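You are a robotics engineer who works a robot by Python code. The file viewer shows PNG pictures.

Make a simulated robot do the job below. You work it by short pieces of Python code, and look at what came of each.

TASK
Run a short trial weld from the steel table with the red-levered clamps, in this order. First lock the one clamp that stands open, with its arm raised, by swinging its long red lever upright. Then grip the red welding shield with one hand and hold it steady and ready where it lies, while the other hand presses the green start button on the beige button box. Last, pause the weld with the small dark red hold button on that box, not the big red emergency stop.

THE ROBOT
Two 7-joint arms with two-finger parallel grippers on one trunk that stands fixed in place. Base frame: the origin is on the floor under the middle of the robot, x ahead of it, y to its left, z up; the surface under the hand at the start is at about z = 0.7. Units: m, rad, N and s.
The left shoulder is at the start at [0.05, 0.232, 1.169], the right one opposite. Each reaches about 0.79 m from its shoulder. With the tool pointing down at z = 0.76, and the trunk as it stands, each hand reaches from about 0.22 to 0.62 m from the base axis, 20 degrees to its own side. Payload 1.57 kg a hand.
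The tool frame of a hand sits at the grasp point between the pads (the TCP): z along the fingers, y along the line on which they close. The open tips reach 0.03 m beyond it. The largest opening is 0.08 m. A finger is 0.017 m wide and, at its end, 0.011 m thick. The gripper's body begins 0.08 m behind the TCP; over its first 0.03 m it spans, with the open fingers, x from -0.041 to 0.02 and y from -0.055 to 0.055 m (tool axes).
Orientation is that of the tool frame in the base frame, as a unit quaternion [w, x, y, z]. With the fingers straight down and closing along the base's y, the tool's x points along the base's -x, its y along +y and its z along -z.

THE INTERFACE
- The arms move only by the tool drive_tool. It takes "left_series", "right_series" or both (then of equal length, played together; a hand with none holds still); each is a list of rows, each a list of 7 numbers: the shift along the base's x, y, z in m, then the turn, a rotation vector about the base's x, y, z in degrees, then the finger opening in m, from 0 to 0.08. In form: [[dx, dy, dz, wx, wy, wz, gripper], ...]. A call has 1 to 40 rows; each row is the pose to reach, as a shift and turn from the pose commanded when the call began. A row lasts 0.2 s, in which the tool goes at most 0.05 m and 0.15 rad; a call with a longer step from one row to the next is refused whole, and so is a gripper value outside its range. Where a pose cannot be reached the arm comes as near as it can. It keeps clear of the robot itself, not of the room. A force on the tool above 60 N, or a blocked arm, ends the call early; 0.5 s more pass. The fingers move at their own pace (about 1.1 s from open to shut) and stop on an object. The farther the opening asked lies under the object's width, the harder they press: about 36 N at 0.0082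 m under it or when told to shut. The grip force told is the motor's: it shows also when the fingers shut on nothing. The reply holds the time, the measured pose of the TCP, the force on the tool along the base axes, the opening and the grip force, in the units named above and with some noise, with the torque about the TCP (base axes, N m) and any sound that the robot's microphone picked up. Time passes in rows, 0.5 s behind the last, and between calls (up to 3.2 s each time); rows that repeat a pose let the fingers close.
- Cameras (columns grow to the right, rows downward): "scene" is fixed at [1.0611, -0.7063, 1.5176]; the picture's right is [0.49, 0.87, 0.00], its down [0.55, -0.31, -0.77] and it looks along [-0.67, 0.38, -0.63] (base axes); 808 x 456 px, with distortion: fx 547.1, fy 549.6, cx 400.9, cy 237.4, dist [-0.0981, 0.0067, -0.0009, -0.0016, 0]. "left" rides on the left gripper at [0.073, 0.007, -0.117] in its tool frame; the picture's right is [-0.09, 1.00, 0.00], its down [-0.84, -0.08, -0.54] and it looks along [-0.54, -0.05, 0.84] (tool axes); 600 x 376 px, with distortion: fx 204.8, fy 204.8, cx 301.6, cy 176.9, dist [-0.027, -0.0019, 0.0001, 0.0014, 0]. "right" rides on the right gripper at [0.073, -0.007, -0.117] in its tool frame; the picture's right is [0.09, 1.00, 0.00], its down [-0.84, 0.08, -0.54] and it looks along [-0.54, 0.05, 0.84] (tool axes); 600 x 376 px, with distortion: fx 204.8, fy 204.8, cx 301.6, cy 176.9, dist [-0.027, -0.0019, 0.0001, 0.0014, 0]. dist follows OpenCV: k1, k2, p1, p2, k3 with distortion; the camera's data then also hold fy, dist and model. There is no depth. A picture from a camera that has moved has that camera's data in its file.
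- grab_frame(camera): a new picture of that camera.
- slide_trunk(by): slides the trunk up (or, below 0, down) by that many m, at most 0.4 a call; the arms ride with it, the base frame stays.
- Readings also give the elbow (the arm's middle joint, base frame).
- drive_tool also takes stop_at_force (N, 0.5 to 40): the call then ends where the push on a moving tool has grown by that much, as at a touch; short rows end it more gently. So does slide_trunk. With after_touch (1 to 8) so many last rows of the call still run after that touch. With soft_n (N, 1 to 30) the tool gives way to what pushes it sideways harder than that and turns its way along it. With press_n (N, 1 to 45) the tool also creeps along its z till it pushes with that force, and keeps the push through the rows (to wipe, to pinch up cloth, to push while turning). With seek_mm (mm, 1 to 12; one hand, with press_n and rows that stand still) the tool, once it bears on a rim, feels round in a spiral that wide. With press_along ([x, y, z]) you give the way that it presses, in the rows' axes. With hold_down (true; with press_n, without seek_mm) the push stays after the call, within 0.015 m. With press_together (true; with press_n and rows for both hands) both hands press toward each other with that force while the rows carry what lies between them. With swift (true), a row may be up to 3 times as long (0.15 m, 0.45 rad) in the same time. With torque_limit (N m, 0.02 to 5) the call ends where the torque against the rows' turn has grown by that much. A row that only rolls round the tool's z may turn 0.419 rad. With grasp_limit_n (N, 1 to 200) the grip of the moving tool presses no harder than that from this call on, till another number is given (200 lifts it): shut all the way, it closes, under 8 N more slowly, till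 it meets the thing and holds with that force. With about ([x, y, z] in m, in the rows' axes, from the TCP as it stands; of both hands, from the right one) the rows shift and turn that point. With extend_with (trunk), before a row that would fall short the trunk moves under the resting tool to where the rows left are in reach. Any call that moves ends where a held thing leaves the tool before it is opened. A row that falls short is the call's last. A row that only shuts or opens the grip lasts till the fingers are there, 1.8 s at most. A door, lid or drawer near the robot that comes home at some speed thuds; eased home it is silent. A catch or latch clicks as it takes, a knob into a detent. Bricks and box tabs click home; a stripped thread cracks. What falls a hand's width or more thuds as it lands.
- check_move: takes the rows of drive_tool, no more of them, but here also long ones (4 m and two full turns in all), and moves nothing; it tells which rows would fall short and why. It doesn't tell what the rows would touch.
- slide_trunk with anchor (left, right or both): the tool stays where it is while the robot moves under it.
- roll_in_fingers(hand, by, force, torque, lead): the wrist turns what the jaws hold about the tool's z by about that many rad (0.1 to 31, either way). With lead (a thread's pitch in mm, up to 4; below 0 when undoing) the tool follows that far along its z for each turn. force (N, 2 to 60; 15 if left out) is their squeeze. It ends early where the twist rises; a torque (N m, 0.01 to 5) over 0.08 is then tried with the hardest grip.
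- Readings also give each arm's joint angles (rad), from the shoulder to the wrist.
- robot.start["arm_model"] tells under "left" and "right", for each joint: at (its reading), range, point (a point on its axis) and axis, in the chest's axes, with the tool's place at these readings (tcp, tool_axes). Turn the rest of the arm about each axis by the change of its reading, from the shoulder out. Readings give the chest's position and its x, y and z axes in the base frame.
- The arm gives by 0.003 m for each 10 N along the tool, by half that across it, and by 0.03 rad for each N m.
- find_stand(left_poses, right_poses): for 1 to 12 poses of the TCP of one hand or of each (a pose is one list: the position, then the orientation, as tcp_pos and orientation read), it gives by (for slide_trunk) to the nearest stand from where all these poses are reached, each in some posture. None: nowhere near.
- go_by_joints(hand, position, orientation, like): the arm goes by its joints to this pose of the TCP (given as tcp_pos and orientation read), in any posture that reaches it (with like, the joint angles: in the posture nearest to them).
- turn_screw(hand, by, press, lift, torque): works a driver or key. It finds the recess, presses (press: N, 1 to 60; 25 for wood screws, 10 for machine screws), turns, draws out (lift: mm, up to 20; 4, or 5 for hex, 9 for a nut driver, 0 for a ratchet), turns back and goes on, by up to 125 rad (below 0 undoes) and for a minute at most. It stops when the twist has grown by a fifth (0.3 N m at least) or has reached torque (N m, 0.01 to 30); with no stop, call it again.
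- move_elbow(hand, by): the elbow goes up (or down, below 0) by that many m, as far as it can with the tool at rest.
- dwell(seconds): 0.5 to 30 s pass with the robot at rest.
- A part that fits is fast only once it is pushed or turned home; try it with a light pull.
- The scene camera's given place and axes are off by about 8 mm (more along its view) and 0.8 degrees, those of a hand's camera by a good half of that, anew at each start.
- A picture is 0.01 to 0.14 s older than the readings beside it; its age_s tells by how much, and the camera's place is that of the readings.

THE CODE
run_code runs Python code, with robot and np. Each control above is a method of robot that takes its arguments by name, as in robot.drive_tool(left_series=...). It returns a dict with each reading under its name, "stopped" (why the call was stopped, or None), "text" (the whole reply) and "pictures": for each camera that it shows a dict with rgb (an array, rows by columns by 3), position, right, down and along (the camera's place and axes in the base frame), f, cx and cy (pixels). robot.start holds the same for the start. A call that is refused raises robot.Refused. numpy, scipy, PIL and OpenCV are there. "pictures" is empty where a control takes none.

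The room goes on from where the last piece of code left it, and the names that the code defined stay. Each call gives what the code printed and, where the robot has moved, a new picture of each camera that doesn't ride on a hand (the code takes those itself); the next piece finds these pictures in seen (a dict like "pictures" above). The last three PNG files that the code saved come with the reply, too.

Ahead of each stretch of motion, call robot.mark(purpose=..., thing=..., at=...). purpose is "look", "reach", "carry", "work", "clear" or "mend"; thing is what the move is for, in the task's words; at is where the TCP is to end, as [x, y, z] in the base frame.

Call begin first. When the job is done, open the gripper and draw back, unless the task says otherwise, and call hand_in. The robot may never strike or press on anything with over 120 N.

Request:
begin()

```text
The code runs in /workdir/runs/start0.
time: 0.0
left_tcp_pos: [0.4075, -0.0469, 1.145]
left_orientation: [0.0, 0.0, 1.0, 0.0]
left_contact_force: [0.4, -0.9, 0.5]
left_moment: [0.01, 0.0, 0.02]
left_finger_gap: 0.0799
left_grasp_force: 0.2
left_joint angles: [1.951, 0.012, -1.431, 1.269, 1.901, -1.812, 1.325]
left_elbow: [0.3224, 0.2186, 1.2805]
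right_tcp_pos: [0.2287, -0.3418, 1.16]
right_orientation: [-0.001, 0.0, 1.0, -0.001]
right_contact_force: [0.3, 0.4, 0.3]
right_moment: [0.02, -0.01, -0.01]
right_finger_gap: 0.0803
right_grasp_force: 0.0
right_joint angles: [0.501, 1.937, 0.178, 2.234, 2.288, -1.868, 0.714]
right_elbow: [0.0164, -0.5061, 1.275]
trunk travel left (down, up): [-0.337, 0.105]
chest position: [-0.0008, 0.0001, 1.1689]
chest axes: [[1.0, 0.0002, 0.0], [-0.0002, 1.0, 0.0], [0.0, 0.0, 1.0]]
at 0 s; pictures: scene
```

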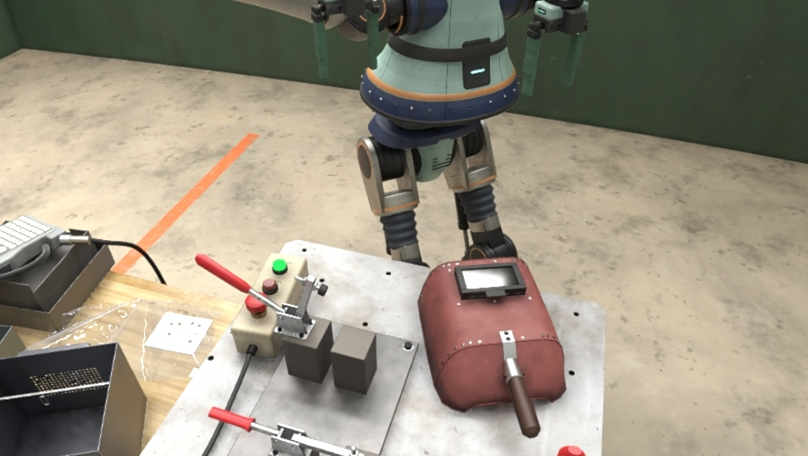

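```python
from PIL import Image
import cv2, json
print(robot.start.keys())
print(robot.start['arm_model'])
def save(p,name,scale=1,crop=None):
    a=p['rgb'] if isinstance(p,dict) else p
    im=Image.fromarray(np.asarray(a,dtype=np.uint8))
    if crop: im=im.crop(crop)
    if scale!=1: im=im.resize((int(im.width*scale),int(im.height*scale)),Image.LANCZOS)
    im.save(name)
P={}
for c in ['scene','left','right']:
    r=robot.grab_frame(camera=c)
    P[c]=r['pictures'][c]
    print(c,{k:v for k,v in P[c].items() if k!='rgb'})
save(P['scene'],'s.png',3,(160,200,640,456))
save(P['left'],'l.png',2)
save(P['right'],'r.png',2)
```

```text
dict_keys(['stopped', 'text', 'time', 'left_tcp_pos', 'left_orientation', 'left_contact_force', 'left_moment', 'left_finger_gap', 'left_grasp_force', 'left_joint angles', 'left_elbow', 'right_tcp_pos', 'right_orientation', 'right_contact_force', 'right_moment', 'right_finger_gap', 'right_grasp_force', 'right_joint angles', 'right_elbow', 'trunk travel left (down, up)', 'chest position', 'chest axes', 'pictures', 'arm_model'])
{'left': {'at': [1.9511, 0.01274, -1.43082, 1.26903, 1.90066, -1.81113, 1.32505], 'range': [[-1.15192, 2.96706], [-0.40143, 2.56563], [-2.56563, 2.56563], [0.03491, 2.51327], [-2.86234, 2.86234], [-2.00713, 2.00713], [-3.00197, 3.00197]], 'point': [[0.05, 0.1677, 0.0], [0.05, 0.2321, 0.0], [0.132, 0.2332, 0.0328], [0.3226, 0.216, 0.112], [0.3623, 0.1363, 0.14], [0.4083, -0.0462, 0.1862], [0.4083, -0.0462, 0.1312]], 'axis': [[0.0, -1.0, 0.0], [-0.3712, 0.0, 0.9286], [-0.9285, -0.0127, -0.3712], [0.3692, -0.1395, -0.9188], [-0.2377, 0.9416, -0.2384], [-0.9696, -0.2447, 0.0002], [0.0001, 0.0004, 1.0]], 'slides': [False, False, False, False, False, False, False], 'tcp': [0.4083, -0.0463, -0.0238], 'tool_axes': [[-1.0, -0.0014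, 0.0001], [-0.0014, 1.0, -0.0004], [-0.0001, -0.0004, -1.0]]}, 'right': {'at': [0.50021, 1.93644, 0.17872, 2.23367, 2.28725, -1.86837, 0.71314], 'range': [[-1.15192, 2.96706], [-0.40143, 2.56563], [-2.56563, 2.56563], [0.03491, 2.51327], [-2.86234, 2.86234], [-2.00713, 2.00713], [-3.00197, 3.00197]], 'point': [[0.05, -0.1677, 0.0], [0.05, -0.2321, 0.0], [0.0348, -0.3146, 0.0277], [0.0152, -0.5058, 0.1048], [0.0881, -0.4628, 0.1441], [0.2283, -0.3417, 0.2011], [0.2283, -0.3417, 0.1461]], 'axis': [[0.0, -1.0, 0.0], [-0.8774, 0.0, -0.4797], [-0.1715, -0.9339, 0.3138], [-0.5969, 0.3519, 0.721], [0.7234, 0.6248, 0.2939], [0.6537, -0.7567, -0.0004], [0.0004, 0.0008, -1.0]], 'slides': [False, False, False, False, False, False, False], 'tcp': [0.2283, -0.3416, -0.0089], 'tool_axes': [[-1.0, 0.0006, -0.0004], [0.0006, 1.0, 0.0008], [0.0004, 0.0008, -1.0]]}}
scene {'position': array([ 1.0611, -0.7063,  1.5176]), 'right': array([0.4904, 0.8715, 0.    ]), 'down': array([ 0.552 , -0.3107, -0.7738]), 'along': array([-0.6743,  0.3795, -0.6334]), 'f': 547.1, 'cx': 400.9, 'cy': 237.4, 'fy': 549.6, 'dist': array([-0.0981,  0.0067, -0.0009, -0.0016,  0.    ]), 'model': 'radial', 'age_s': 0.071}
left {'position': array([ 0.3362, -0.0394,  1.2629]), 'right': array([ 9.130e-02,  9.958e-01, -7.000e-04]), 'down': array([ 0.8368, -0.0763,  0.5422]), 'along': array([ 0.5398, -0.0501, -0.8403]), 'f': 204.8, 'cx': 301.6, 'cy': 176.9, 'fy': 204.8, 'dist': array([-0.027 , -0.0019,  0.0001,  0.0014,  0.    ]), 'model': 'radial', 'age_s': 0.093}
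right {'position': array([ 0.1553, -0.3466,  1.2756]), 'right': array([-0.0918,  0.9958,  0.    ]), 'down': array([0.8369, 0.0772, 0.5419]), 'along': array([ 0.5395,  0.0499, -0.8404]), 'f': 204.8, 'cx': 301.6, 'cy': 176.9, 'fy': 204.8, 'dist': array([-0.027 , -0.0019,  0.0001,  0.0014,  0.    ]), 'model': 'radial', 'age_s': 0.079}
at 0 s; pictures: s.png, l.png, r.png
```

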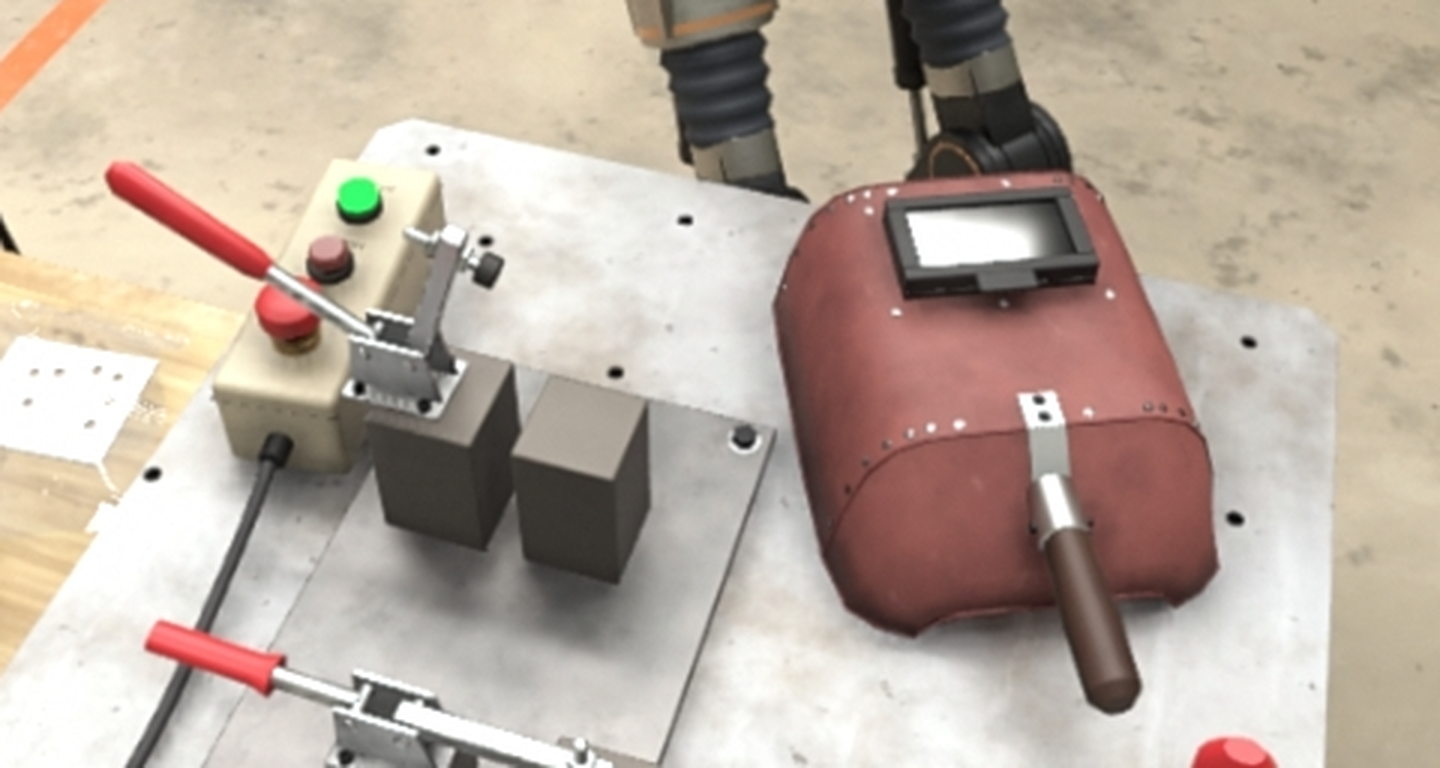

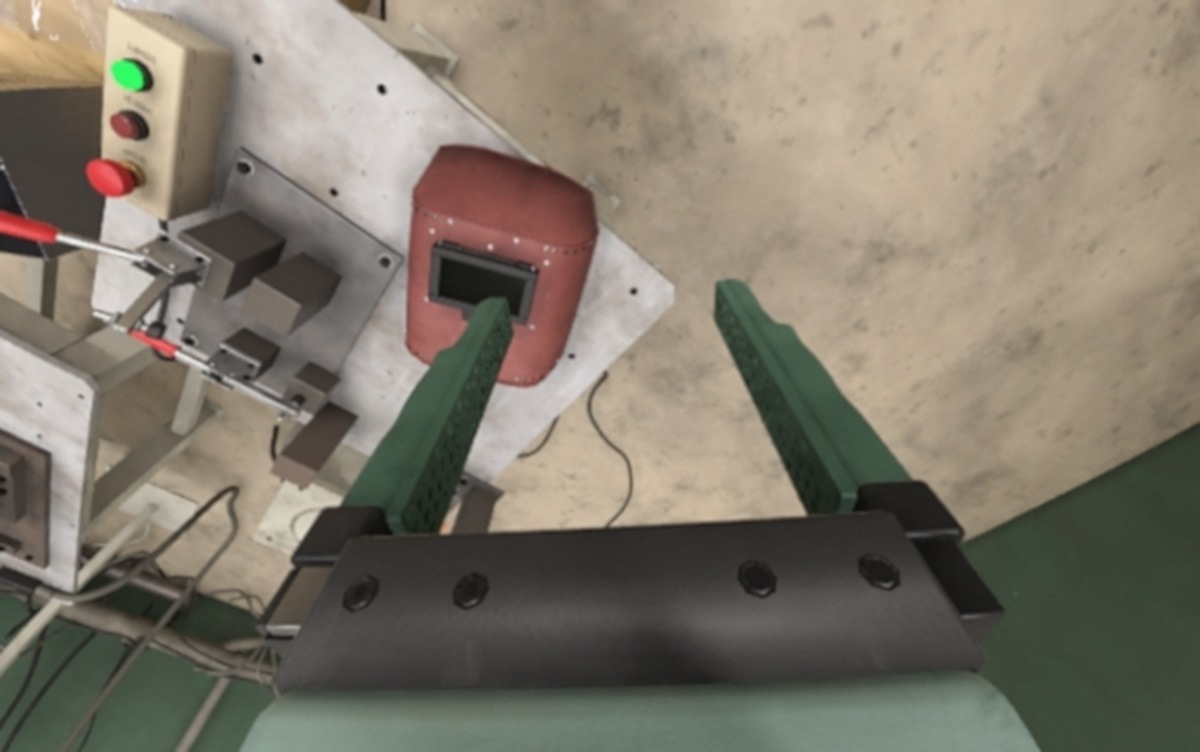

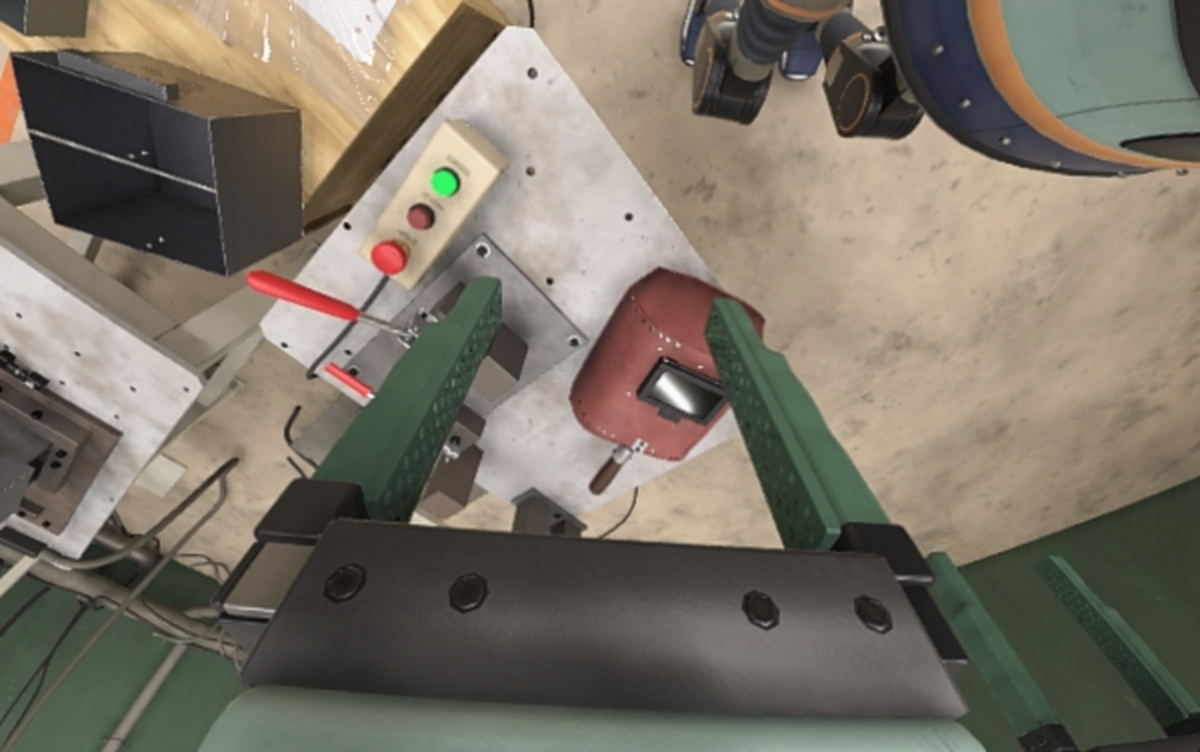

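```python
def K(p): return np.array([[p['f'],0,p['cx']],[0,p.get('fy',p['f']),p['cy']],[0,0,1.]])
def Rm(p): return np.array([p['right'],p['down'],p['along']],float)
def ray(p,uv):
    n=cv2.undistortPointsIter(np.array([[uv]],float),K(p),np.array(p['dist'],float),None,None,(3,100,1e-9))[0,0]
    d=Rm(p).T@np.array([n[0],n[1],1.]); return np.array(p['position'],float),d/np.linalg.norm(d)
def proj(p,X):
    X=np.atleast_2d(X).astype(float)
    Xc=(X-p['position'])@Rm(p).T
    return cv2.projectPoints(Xc,np.zeros(3),np.zeros(3),K(p),np.array(p['dist'],float))[0].reshape(-1,2)
def onz(p,uv,z):
    o,d=ray(p,uv); return o+d*(z-o[2])/d[2]
def tri(obs):
    A=np.zeros((3,3));b=np.zeros(3)
    for p,uv in obs:
        o,d=ray(p,uv);M=np.eye(3)-np.outer(d,d);A+=M;b+=M@o
    X=np.linalg.solve(A,b)
    return X,[np.round(proj(p,X)[0]-uv,1) for p,uv in obs]
from PIL import ImageDraw
def grid(p,name,crop,scale,step=10):
    a=p['rgb']
    im=Image.fromarray(np.asarray(a,dtype=np.uint8)).crop(crop)
    im=im.resize((int(im.width*scale),int(im.height*scale)),Image.BICUBIC)
    d=ImageDraw.Draw(im)
    for x in range((crop[0]//step+1)*step,crop[2],step):
        X=(x-crop[0]+.5)*scale; d.line([(X,0),(X,8)],fill=(255,255,0)); d.text((X+2,8),str(x),fill=(0,0,255))
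    for y in range((crop[1]//step+1)*step,crop[3],step):
        Y=(y-crop[1]+.5)*scale; d.line([(0,Y),(8,Y)],fill=(255,255,0)); d.text((10,Y-5),str(y),fill=(0,0,255))
    for x in range((crop[0]//step+1)*step,crop[2],step):
        for y in range((crop[1]//step+1)*step,crop[3],step):
            X=(x-crop[0]+.5)*scale;Y=(y-crop[1]+.5)*scale; d.ellipse([X-1,Y-1,X+1,Y+1],fill=(0,255,255))
    im.save(name)
def avg(c,n=6):
    ps=[robot.grab_frame(camera=c)['pictures'][c] for i in range(n)]
    p=dict(ps[0]); p['rgb']=np.mean([q['rgb'] for q in ps],0)
    for k in ['position','right','down','along']: p[k]=np.mean([q[k] for q in ps],0)
    return p
P0={c:avg(c) for c in ['scene','left','right']}
grid(P0['scene'],'s.png',(185,235,385,405),6)
grid(P0['left'],'l.png',(0,0,220,260),5)
grid(P0['right'],'r.png',(110,50,310,250),6)
```

```text
at 0 s; pictures: s.png, l.png, r.png
```

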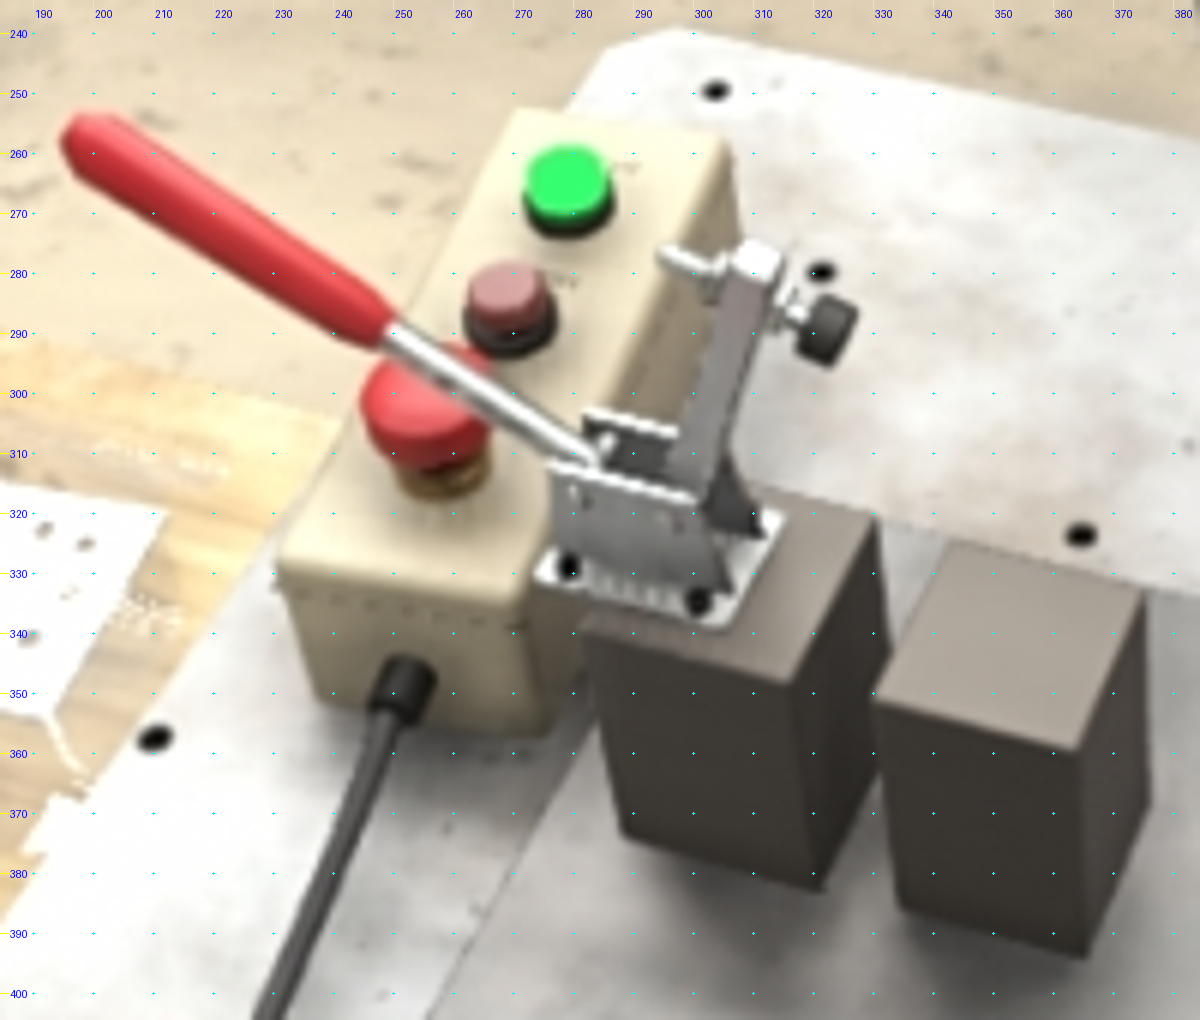

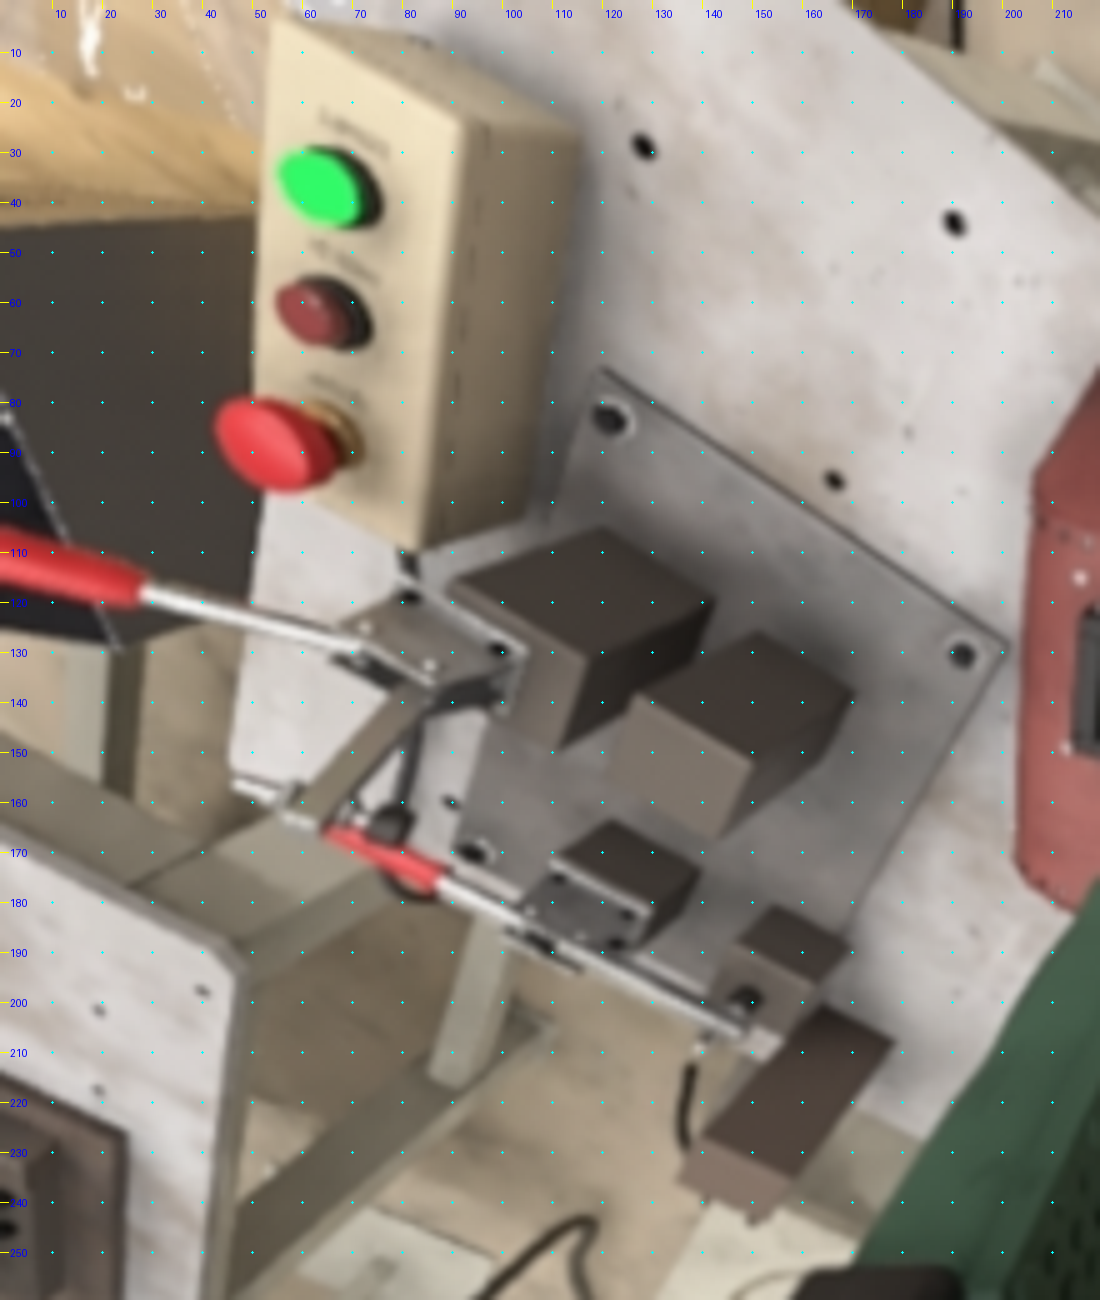

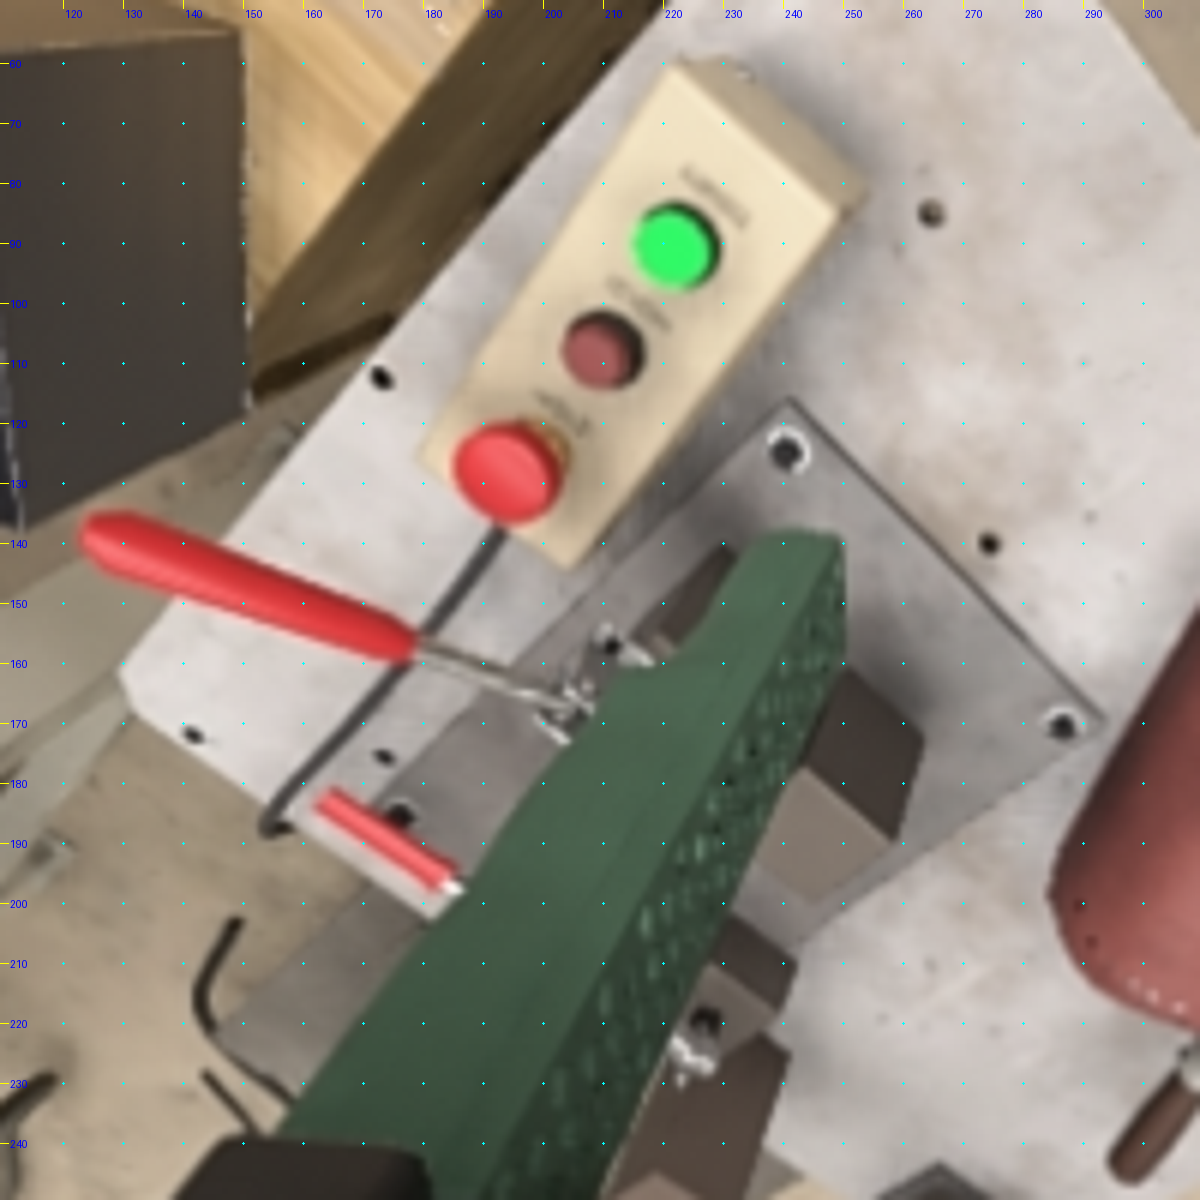

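```python
grid(P0['scene'],'s.png',(380,245,620,456),5)
grid(P0['left'],'l.png',(170,50,370,280),5)
grid(P0['right'],'r.png',(235,95,405,275),6)
```

```text
at 0 s; pictures: s.png, l.png, r.png
```

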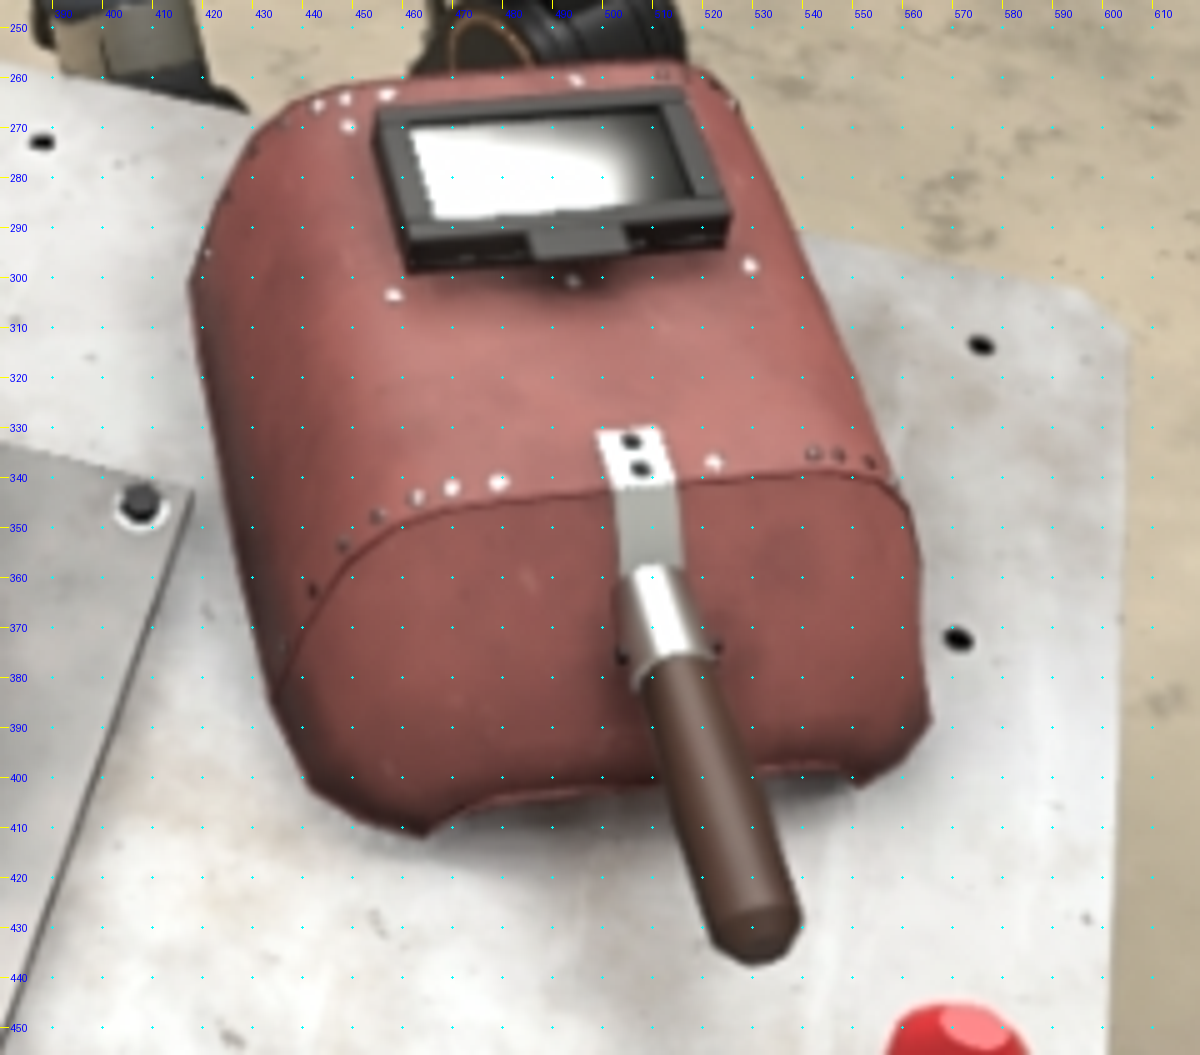

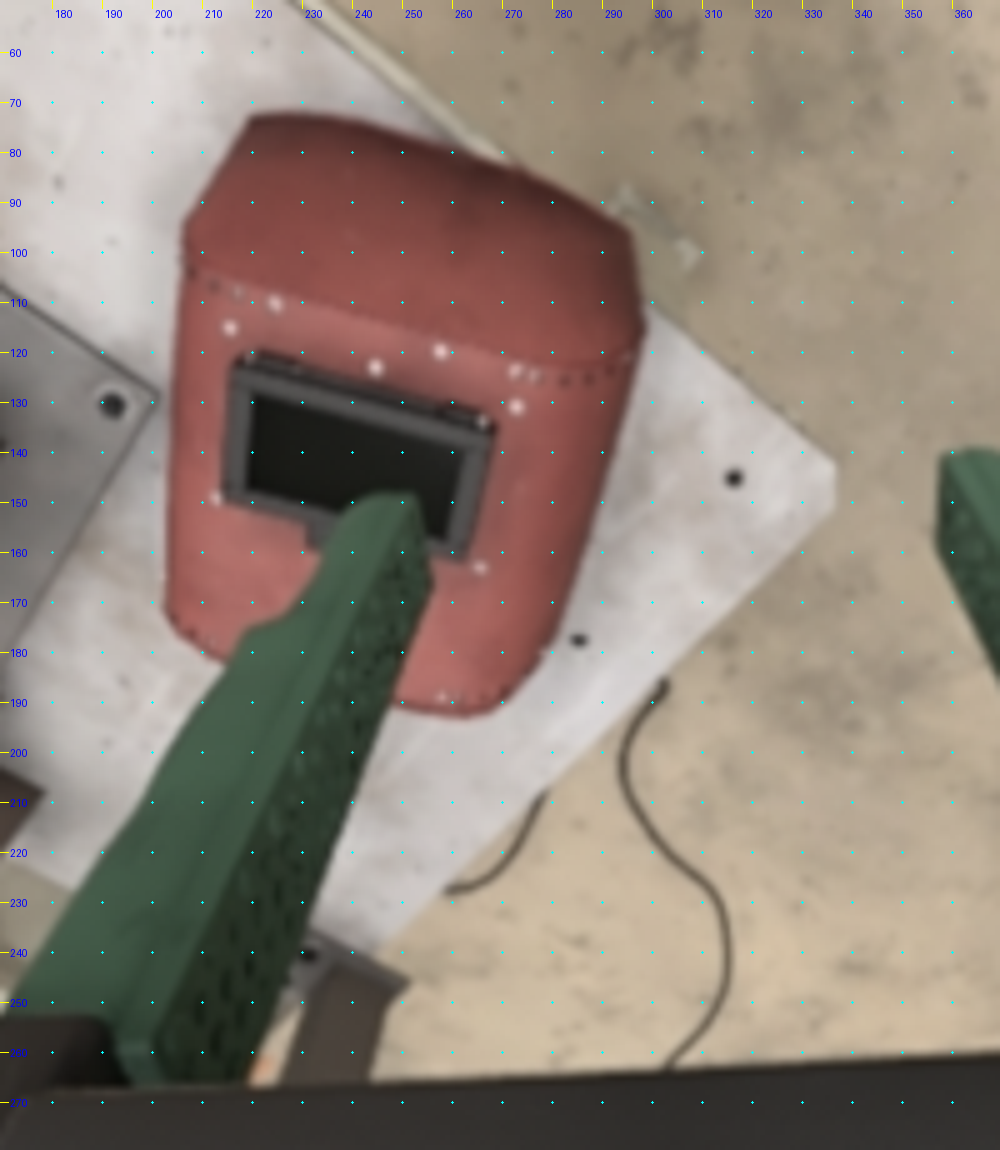

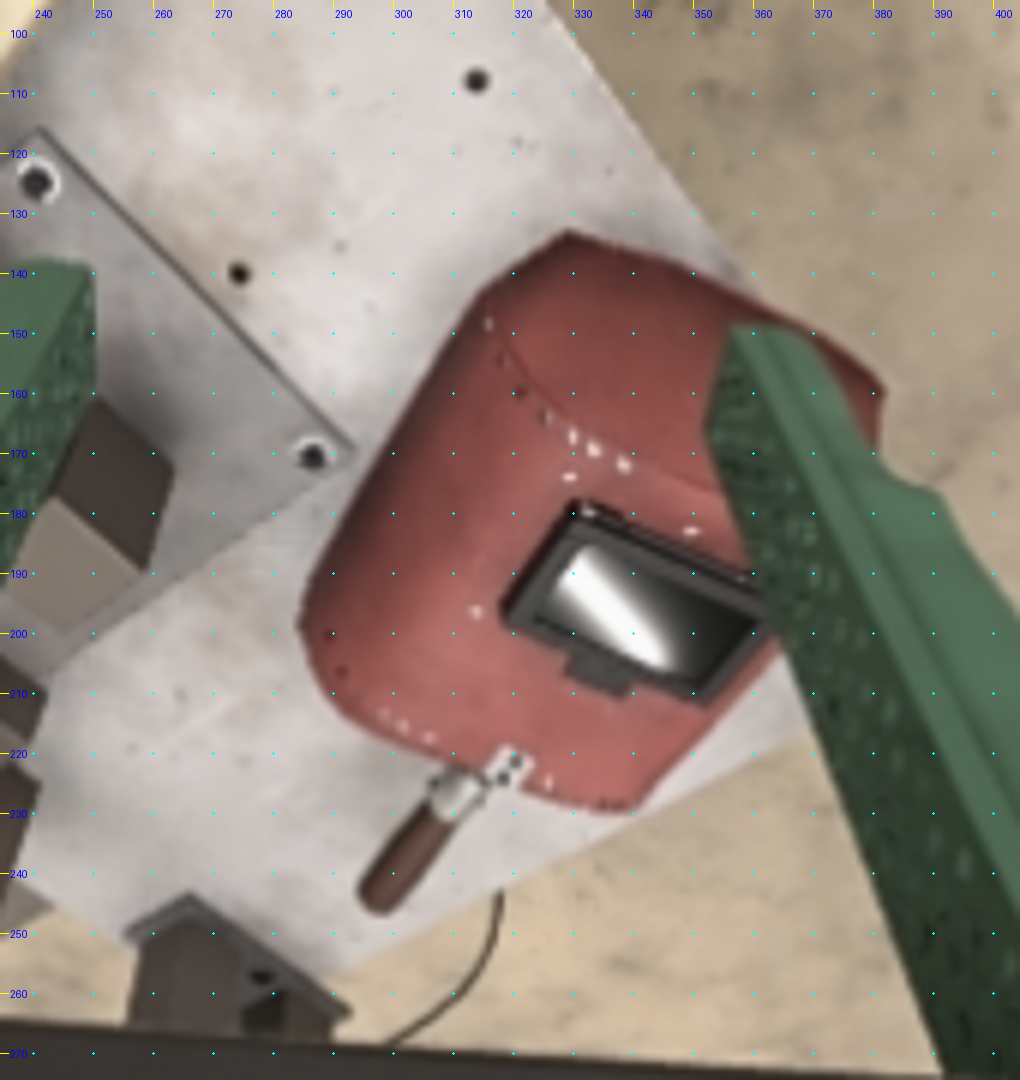

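```python
from scipy.optimize import least_squares
from scipy.spatial.transform import Rotation as Rot
L={
'A':dict(scene=(303.8,249.7),right=(265.8,36.3)),
'B':dict(scene=(321.3,279.8),right=(264.7,85.0),left=(128.1,28.9)),
'C':dict(scene=(364.7,323.7),right=(274.3,140.2),left=(166.5,95.5)),
'D':dict(scene=(387.7,272.9),right=(314.0,107.8),left=(190.3,44.1)),
'E':dict(scene=(210.3,357.5),right=(173.0,112.5)),
'F':dict(scene=(407.7,344.5),right=(286.5,170.5),left=(191.9,130.7)),
'G':dict(scene=(575.7,313.5),left=(316.3,145.1)),
'H':dict(scene=(571.1,372.1),left=(285.3,177.5)),
'green':dict(scene=(279,264.2),right=(221.3,90.8),left=(63.1,37.1)),
'hold':dict(scene=(268.8,282.2),right=(208.8,108.3),left=(60.5,62.5)),
'r1':dict(scene=(458.3,303.5),right=(313.8,196.3),left=(212.9,148.9)),
'r2':dict(scene=(529.5,297.5),left=(265.5,162.9)),
'r3':dict(scene=(449.1,269.7),right=(329.5,173.8),left=(215.5,115.1)),
's1':dict(scene=(505.7,332.7),right=(320.3,221.5)),
's2':dict(scene=(507.5,338.3),right=(318.3,224.2)),
'bolt2':dict(right=(240.5,125.0),left=(121.3,83.3)),
}
for k,o in L.items(): 
    X,e=tri([(P0[c],uv) for c,uv in o.items()]); print(k,X.round(4),e)
def adj(p,x):
    q=dict(p);R=Rot.from_rotvec(x[3:]).as_matrix()
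    q['position']=p['position']+x[:3]
    for k in ['right','down','along']: q[k]=R@p[k]
    return q
cams=['scene','left','right'];names=list(L)
def res(x):
    C={c:adj(P0[c],x[6*i:6*i+6]) for i,c in enumerate(cams)}
    r=[]
    for i,c in enumerate(cams):
        s=1 if c=='scene' else .55
        r+=list(x[6*i:6*i+3]/(.006*s))+list(x[6*i+3:6*i+6]/(np.radians(.6)*s))
    X=x[18:-1].reshape(-1,3)
    for k,Xk in zip(names,X):
        for c,uv in L[k].items(): r+=list((proj(C[c],Xk)[0]-uv)/.4)
        if k in 'ABCDEGH': r.append((Xk[2]-x[-1])/.0005)
    return np.array(r)
x0=np.r_[np.zeros(18),np.concatenate([tri([(P0[c],uv) for c,uv in L[k].items()])[0] for k in names]),.7]
s=least_squares(res,x0,x_scale=.01)
print(s.cost,s.x[:18].reshape(3,6).round(4),s.x[-1])
C0={c:adj(P0[c],s.x[6*i:6*i+6]) for i,c in enumerate(cams)}
for k,o in L.items(): 
    X,e=tri([(C0[c],uv) for c,uv in o.items()]); print(k,X.round(4),e)
```

```text
A [ 0.1408 -0.4343  0.7159] [array([2.1, 0.1]), array([-1.9, -1.2])]
B [ 0.2505 -0.4353  0.7077] [array([3.8, 2.4]), array([-0.7,  0.8]), array([-4.5, -4.1])]
C [ 0.402  -0.4077  0.7049] [array([4.1, 1.7]), array([-0.7,  0.6]), array([-3. , -2.8])]
D [ 0.2973 -0.3011  0.7067] [array([3.3, 1.6]), array([-0.5,  0.9]), array([-3.2, -3.8])]
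E [ 0.3381 -0.6974  0.7079] [array([4.4, 0.9]), array([-3.3, -1.1])]
F [ 0.4971 -0.3658  0.7188] [array([4. , 1.2]), array([-0.8,  1. ]), array([-2.1, -2.7])]
G [ 0.5837 -0.0235  0.7047] [array([ 2.8, -0.3]), array([-1.5, -1.1])]
H [ 0.6885 -0.1305  0.7031] [array([ 3.6, -0.2]), array([-1.6, -1.2])]
green [ 0.2563 -0.5195  0.7929] [array([4.1, 3. ]), array([-1. ,  0.7]), array([-5.6, -4. ])]
hold [ 0.2977 -0.5536  0.7947] [array([4.7, 3.2]), array([-1.5,  0.8]), array([-5.3, -3.9])]
r1 [ 0.5219 -0.2784  0.8073] [array([3.2, 0.7]), array([-0.4,  0.7]), array([-1.9, -2.1])]
r2 [ 0.5737 -0.1575  0.8089] [array([3.1, 0.1]), array([-1.8, -1.2])]
r3 [ 0.4412 -0.2457  0.8087] [array([2.9, 1. ]), array([-0.3,  0.9]), array([-2.2, -2.7])]
s1 [ 0.6151 -0.2474  0.8082] [array([ 1.6, -0.8]), array([-0.8, -0.5])]
s2 [ 0.6269 -0.2524  0.8088] [array([ 1.7, -0.9]), array([-0.8, -0.5])]
bolt2 [ 0.3642 -0.5046  0.707 ] [array([-0.6,  1. ]), array([ 0.4, -1.3])]
5.105586570443677 [[ 0.0014  0.001  -0.0006  0.0076 -0.0174  0.0076]
 [-0.0014  0.0001 -0.     -0.0004  0.0044 -0.002 ]
 [ 0.001  -0.0004  0.0002 -0.0041 -0.0019 -0.003 ]] 0.694161653097308
A [ 0.144  -0.4359  0.6946] [array([0., 0.]), array([ 0., -0.])]
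B [ 0.2526 -0.4384  0.6944] [array([-0.1,  0. ]), array([0.1, 0. ]), array([-0., -0.])]
C [ 0.4065 -0.4102  0.6939] [array([-0.,  0.]), array([ 0.1, -0.1]), array([-0. ,  0.1])]
D [ 0.3001 -0.3023  0.694 ] [array([ 0.1, -0. ]), array([-0.1,  0. ]), array([ 0.1, -0.1])]
E [ 0.3468 -0.7022  0.6936] [array([0.1, 0.1]), array([-0.1, -0.1])]
F [ 0.5026 -0.3676  0.7094] [array([-0.2,  0. ]), array([-0. ,  0.3]), array([ 0.1, -0.3])]
G [ 0.5879 -0.0196  0.6941] [array([ 0., -0.]), array([-0., -0.])]
H [ 0.6939 -0.1278  0.6942] [array([0., 0.]), array([ 0., -0.])]
green [ 0.2585 -0.5238  0.7814] [array([-0.1, -0. ]), array([ 0.2, -0.1]), array([0. , 0.1])]
hold [ 0.3006 -0.558   0.784 ] [array([0.1, 0.1]), array([-0.1,  0.1]), array([-0. , -0.2])]
r1 [ 0.5273 -0.2796  0.7997] [array([-0.1, -0.1]), array([ 0.1, -0.1]), array([0.1, 0.2])]
r2 [ 0.5779 -0.1563  0.8001] [array([0.1, 0. ]), array([-0.1, -0.1])]
r3 [ 0.4458 -0.2465  0.8001] [array([ 0.1, -0. ]), array([ 0. , -0.1]), array([0., 0.])]
s1 [ 0.6252 -0.2471  0.8029] [array([ 0.1, -0. ]), array([-0., -0.])]
s2 [ 0.6369 -0.2522  0.8036] [array([ 0.2, -0.1]), array([-0. , -0.1])]
bolt2 [ 0.3622 -0.5058  0.709 ] [array([ 0., -0.]), array([0., 0.])]
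at 0 s; pictures: none, as the robot has not moved
```

```python
def T(**o):
    X,e=tri([(C0[c],uv) for c,uv in o.items()]); return X.round(4),e
print('tip',T(scene=(196.5,257.3),right=(123.5,138.8)))
print('junction',T(scene=(249.2,290.0),right=(179,157),left=(28.1,118.1)))
print('estop',T(scene=(255,299.5),right=(193.5,128.3),left=(52.5,88)))
print('arm top',T(scene=(310.5,277.5),left=(59,163)))
print('pad',T(scene=(322.3,289.5),left=(77.5,164.5)))
print('block2 corners')
print(T(scene=(374.8,333),right=(258.5,189.3),left=(150,152)))
print(T(scene=(343,324.5),right=(243.5,177.2),left=(127,138.3)))
print(T(scene=(364,359.5),right=(244.5,200),left=(143,167)))
print(T(scene=(330.5,350.5),left=(120.5,155)))
print('block1 corners')
print(T(scene=(330,320.5),left=(117,130.7)))
print(T(scene=(316,348.3),left=(110.5,150)))
print('base plate corner',T(scene=(315.3,320.3),left=(105,130)))
print('base bolt',T(right=(211.3,157),left=(81.3,118.8)))
print('handle end',T(scene=(531,431),right=(297.5,243.5)))
print('handle start',T(scene=(514.5,380),right=(308.3,228.5)))
print('second clamp',T(scene=(210,411.5),right=(162.7,182),left=(65.5,165.5)),T(scene=(251.5,424.5),right=(183.5,196.3),left=(87.5,175.8)))
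grid(P0['scene'],'s.png',(260,265,340,345),14,5)
grid(P0['left'],'l.png',(35,100,125,180),13,5)
grid(P0['right'],'r.png',(115,125,225,185),12,5)
```

```text
tip (array([ 0.3309, -0.6726,  0.92  ]), [array([-0.2, -0.1]), array([0.2, 0. ])])
junction (array([ 0.3907, -0.6088,  0.8689]), [array([ 0.7, -0.3]), array([-1.2, -0.1]), array([1.2, 0. ])])
estop (array([ 0.3467, -0.5969,  0.7988]), [array([ 0.4, -0. ]), array([-0.3, -0.4]), array([0.2, 0.3])])
arm top (array([ 0.4712, -0.5275,  0.9296]), [array([-0.3, -0.2]), array([0.4, 0.1])])
pad (array([ 0.4861, -0.5155,  0.9111]), [array([-0.1, -0.1]), array([0.2, 0. ])])
block2 corners
(array([ 0.5179, -0.4423,  0.8004]), [array([-0., -0.]), array([-0.2,  0.3]), array([ 0.2, -0.4])])
(array([ 0.4771, -0.4822,  0.8021]), [array([0.2, 0. ]), array([-0.1, -0.1]), array([-0.,  0.])])
(array([ 0.5593, -0.4837,  0.8013]), [array([-0.5, -0. ]), array([ 0.3, -0.1]), array([0.1, 0.2])])
(array([ 0.5184, -0.5239,  0.8025]), [array([-0.1, -0.1]), array([0.1, 0. ])])
block1 corners
(array([ 0.4566, -0.4981,  0.8003]), [array([-0.1, -0. ]), array([0.1, 0. ])])
(array([ 0.5026, -0.5431,  0.802 ]), [array([-0.2, -0.1]), array([0.2, 0. ])])
base plate corner (array([ 0.4498, -0.5217,  0.8063]), [array([0.1, 0.1]), array([-0.1, -0.1])])
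base bolt (array([ 0.4169, -0.5586,  0.8108]), [array([-0.,  0.]), array([ 0. , -0.1])])
handle end (array([ 0.7805, -0.309 ,  0.7689]), [array([ 0.1, -0. ]), array([-0., -0.])])
handle start (array([ 0.6943, -0.2767,  0.7719]), [array([-0.5,  0.2]), array([0.3, 0.1])])
second clamp (array([ 0.5328, -0.7285,  0.7854]), [array([1.6, 2.1]), array([0.4, 1.4]), array([-2.4, -1.9])]) (array([ 0.5779, -0.6795,  0.7849]), [array([ 0.1, -0.3]), array([-0.5,  0.1]), array([ 0.6, -0.1])])
at 0 s; pictures: s.png, l.png, r.png
```

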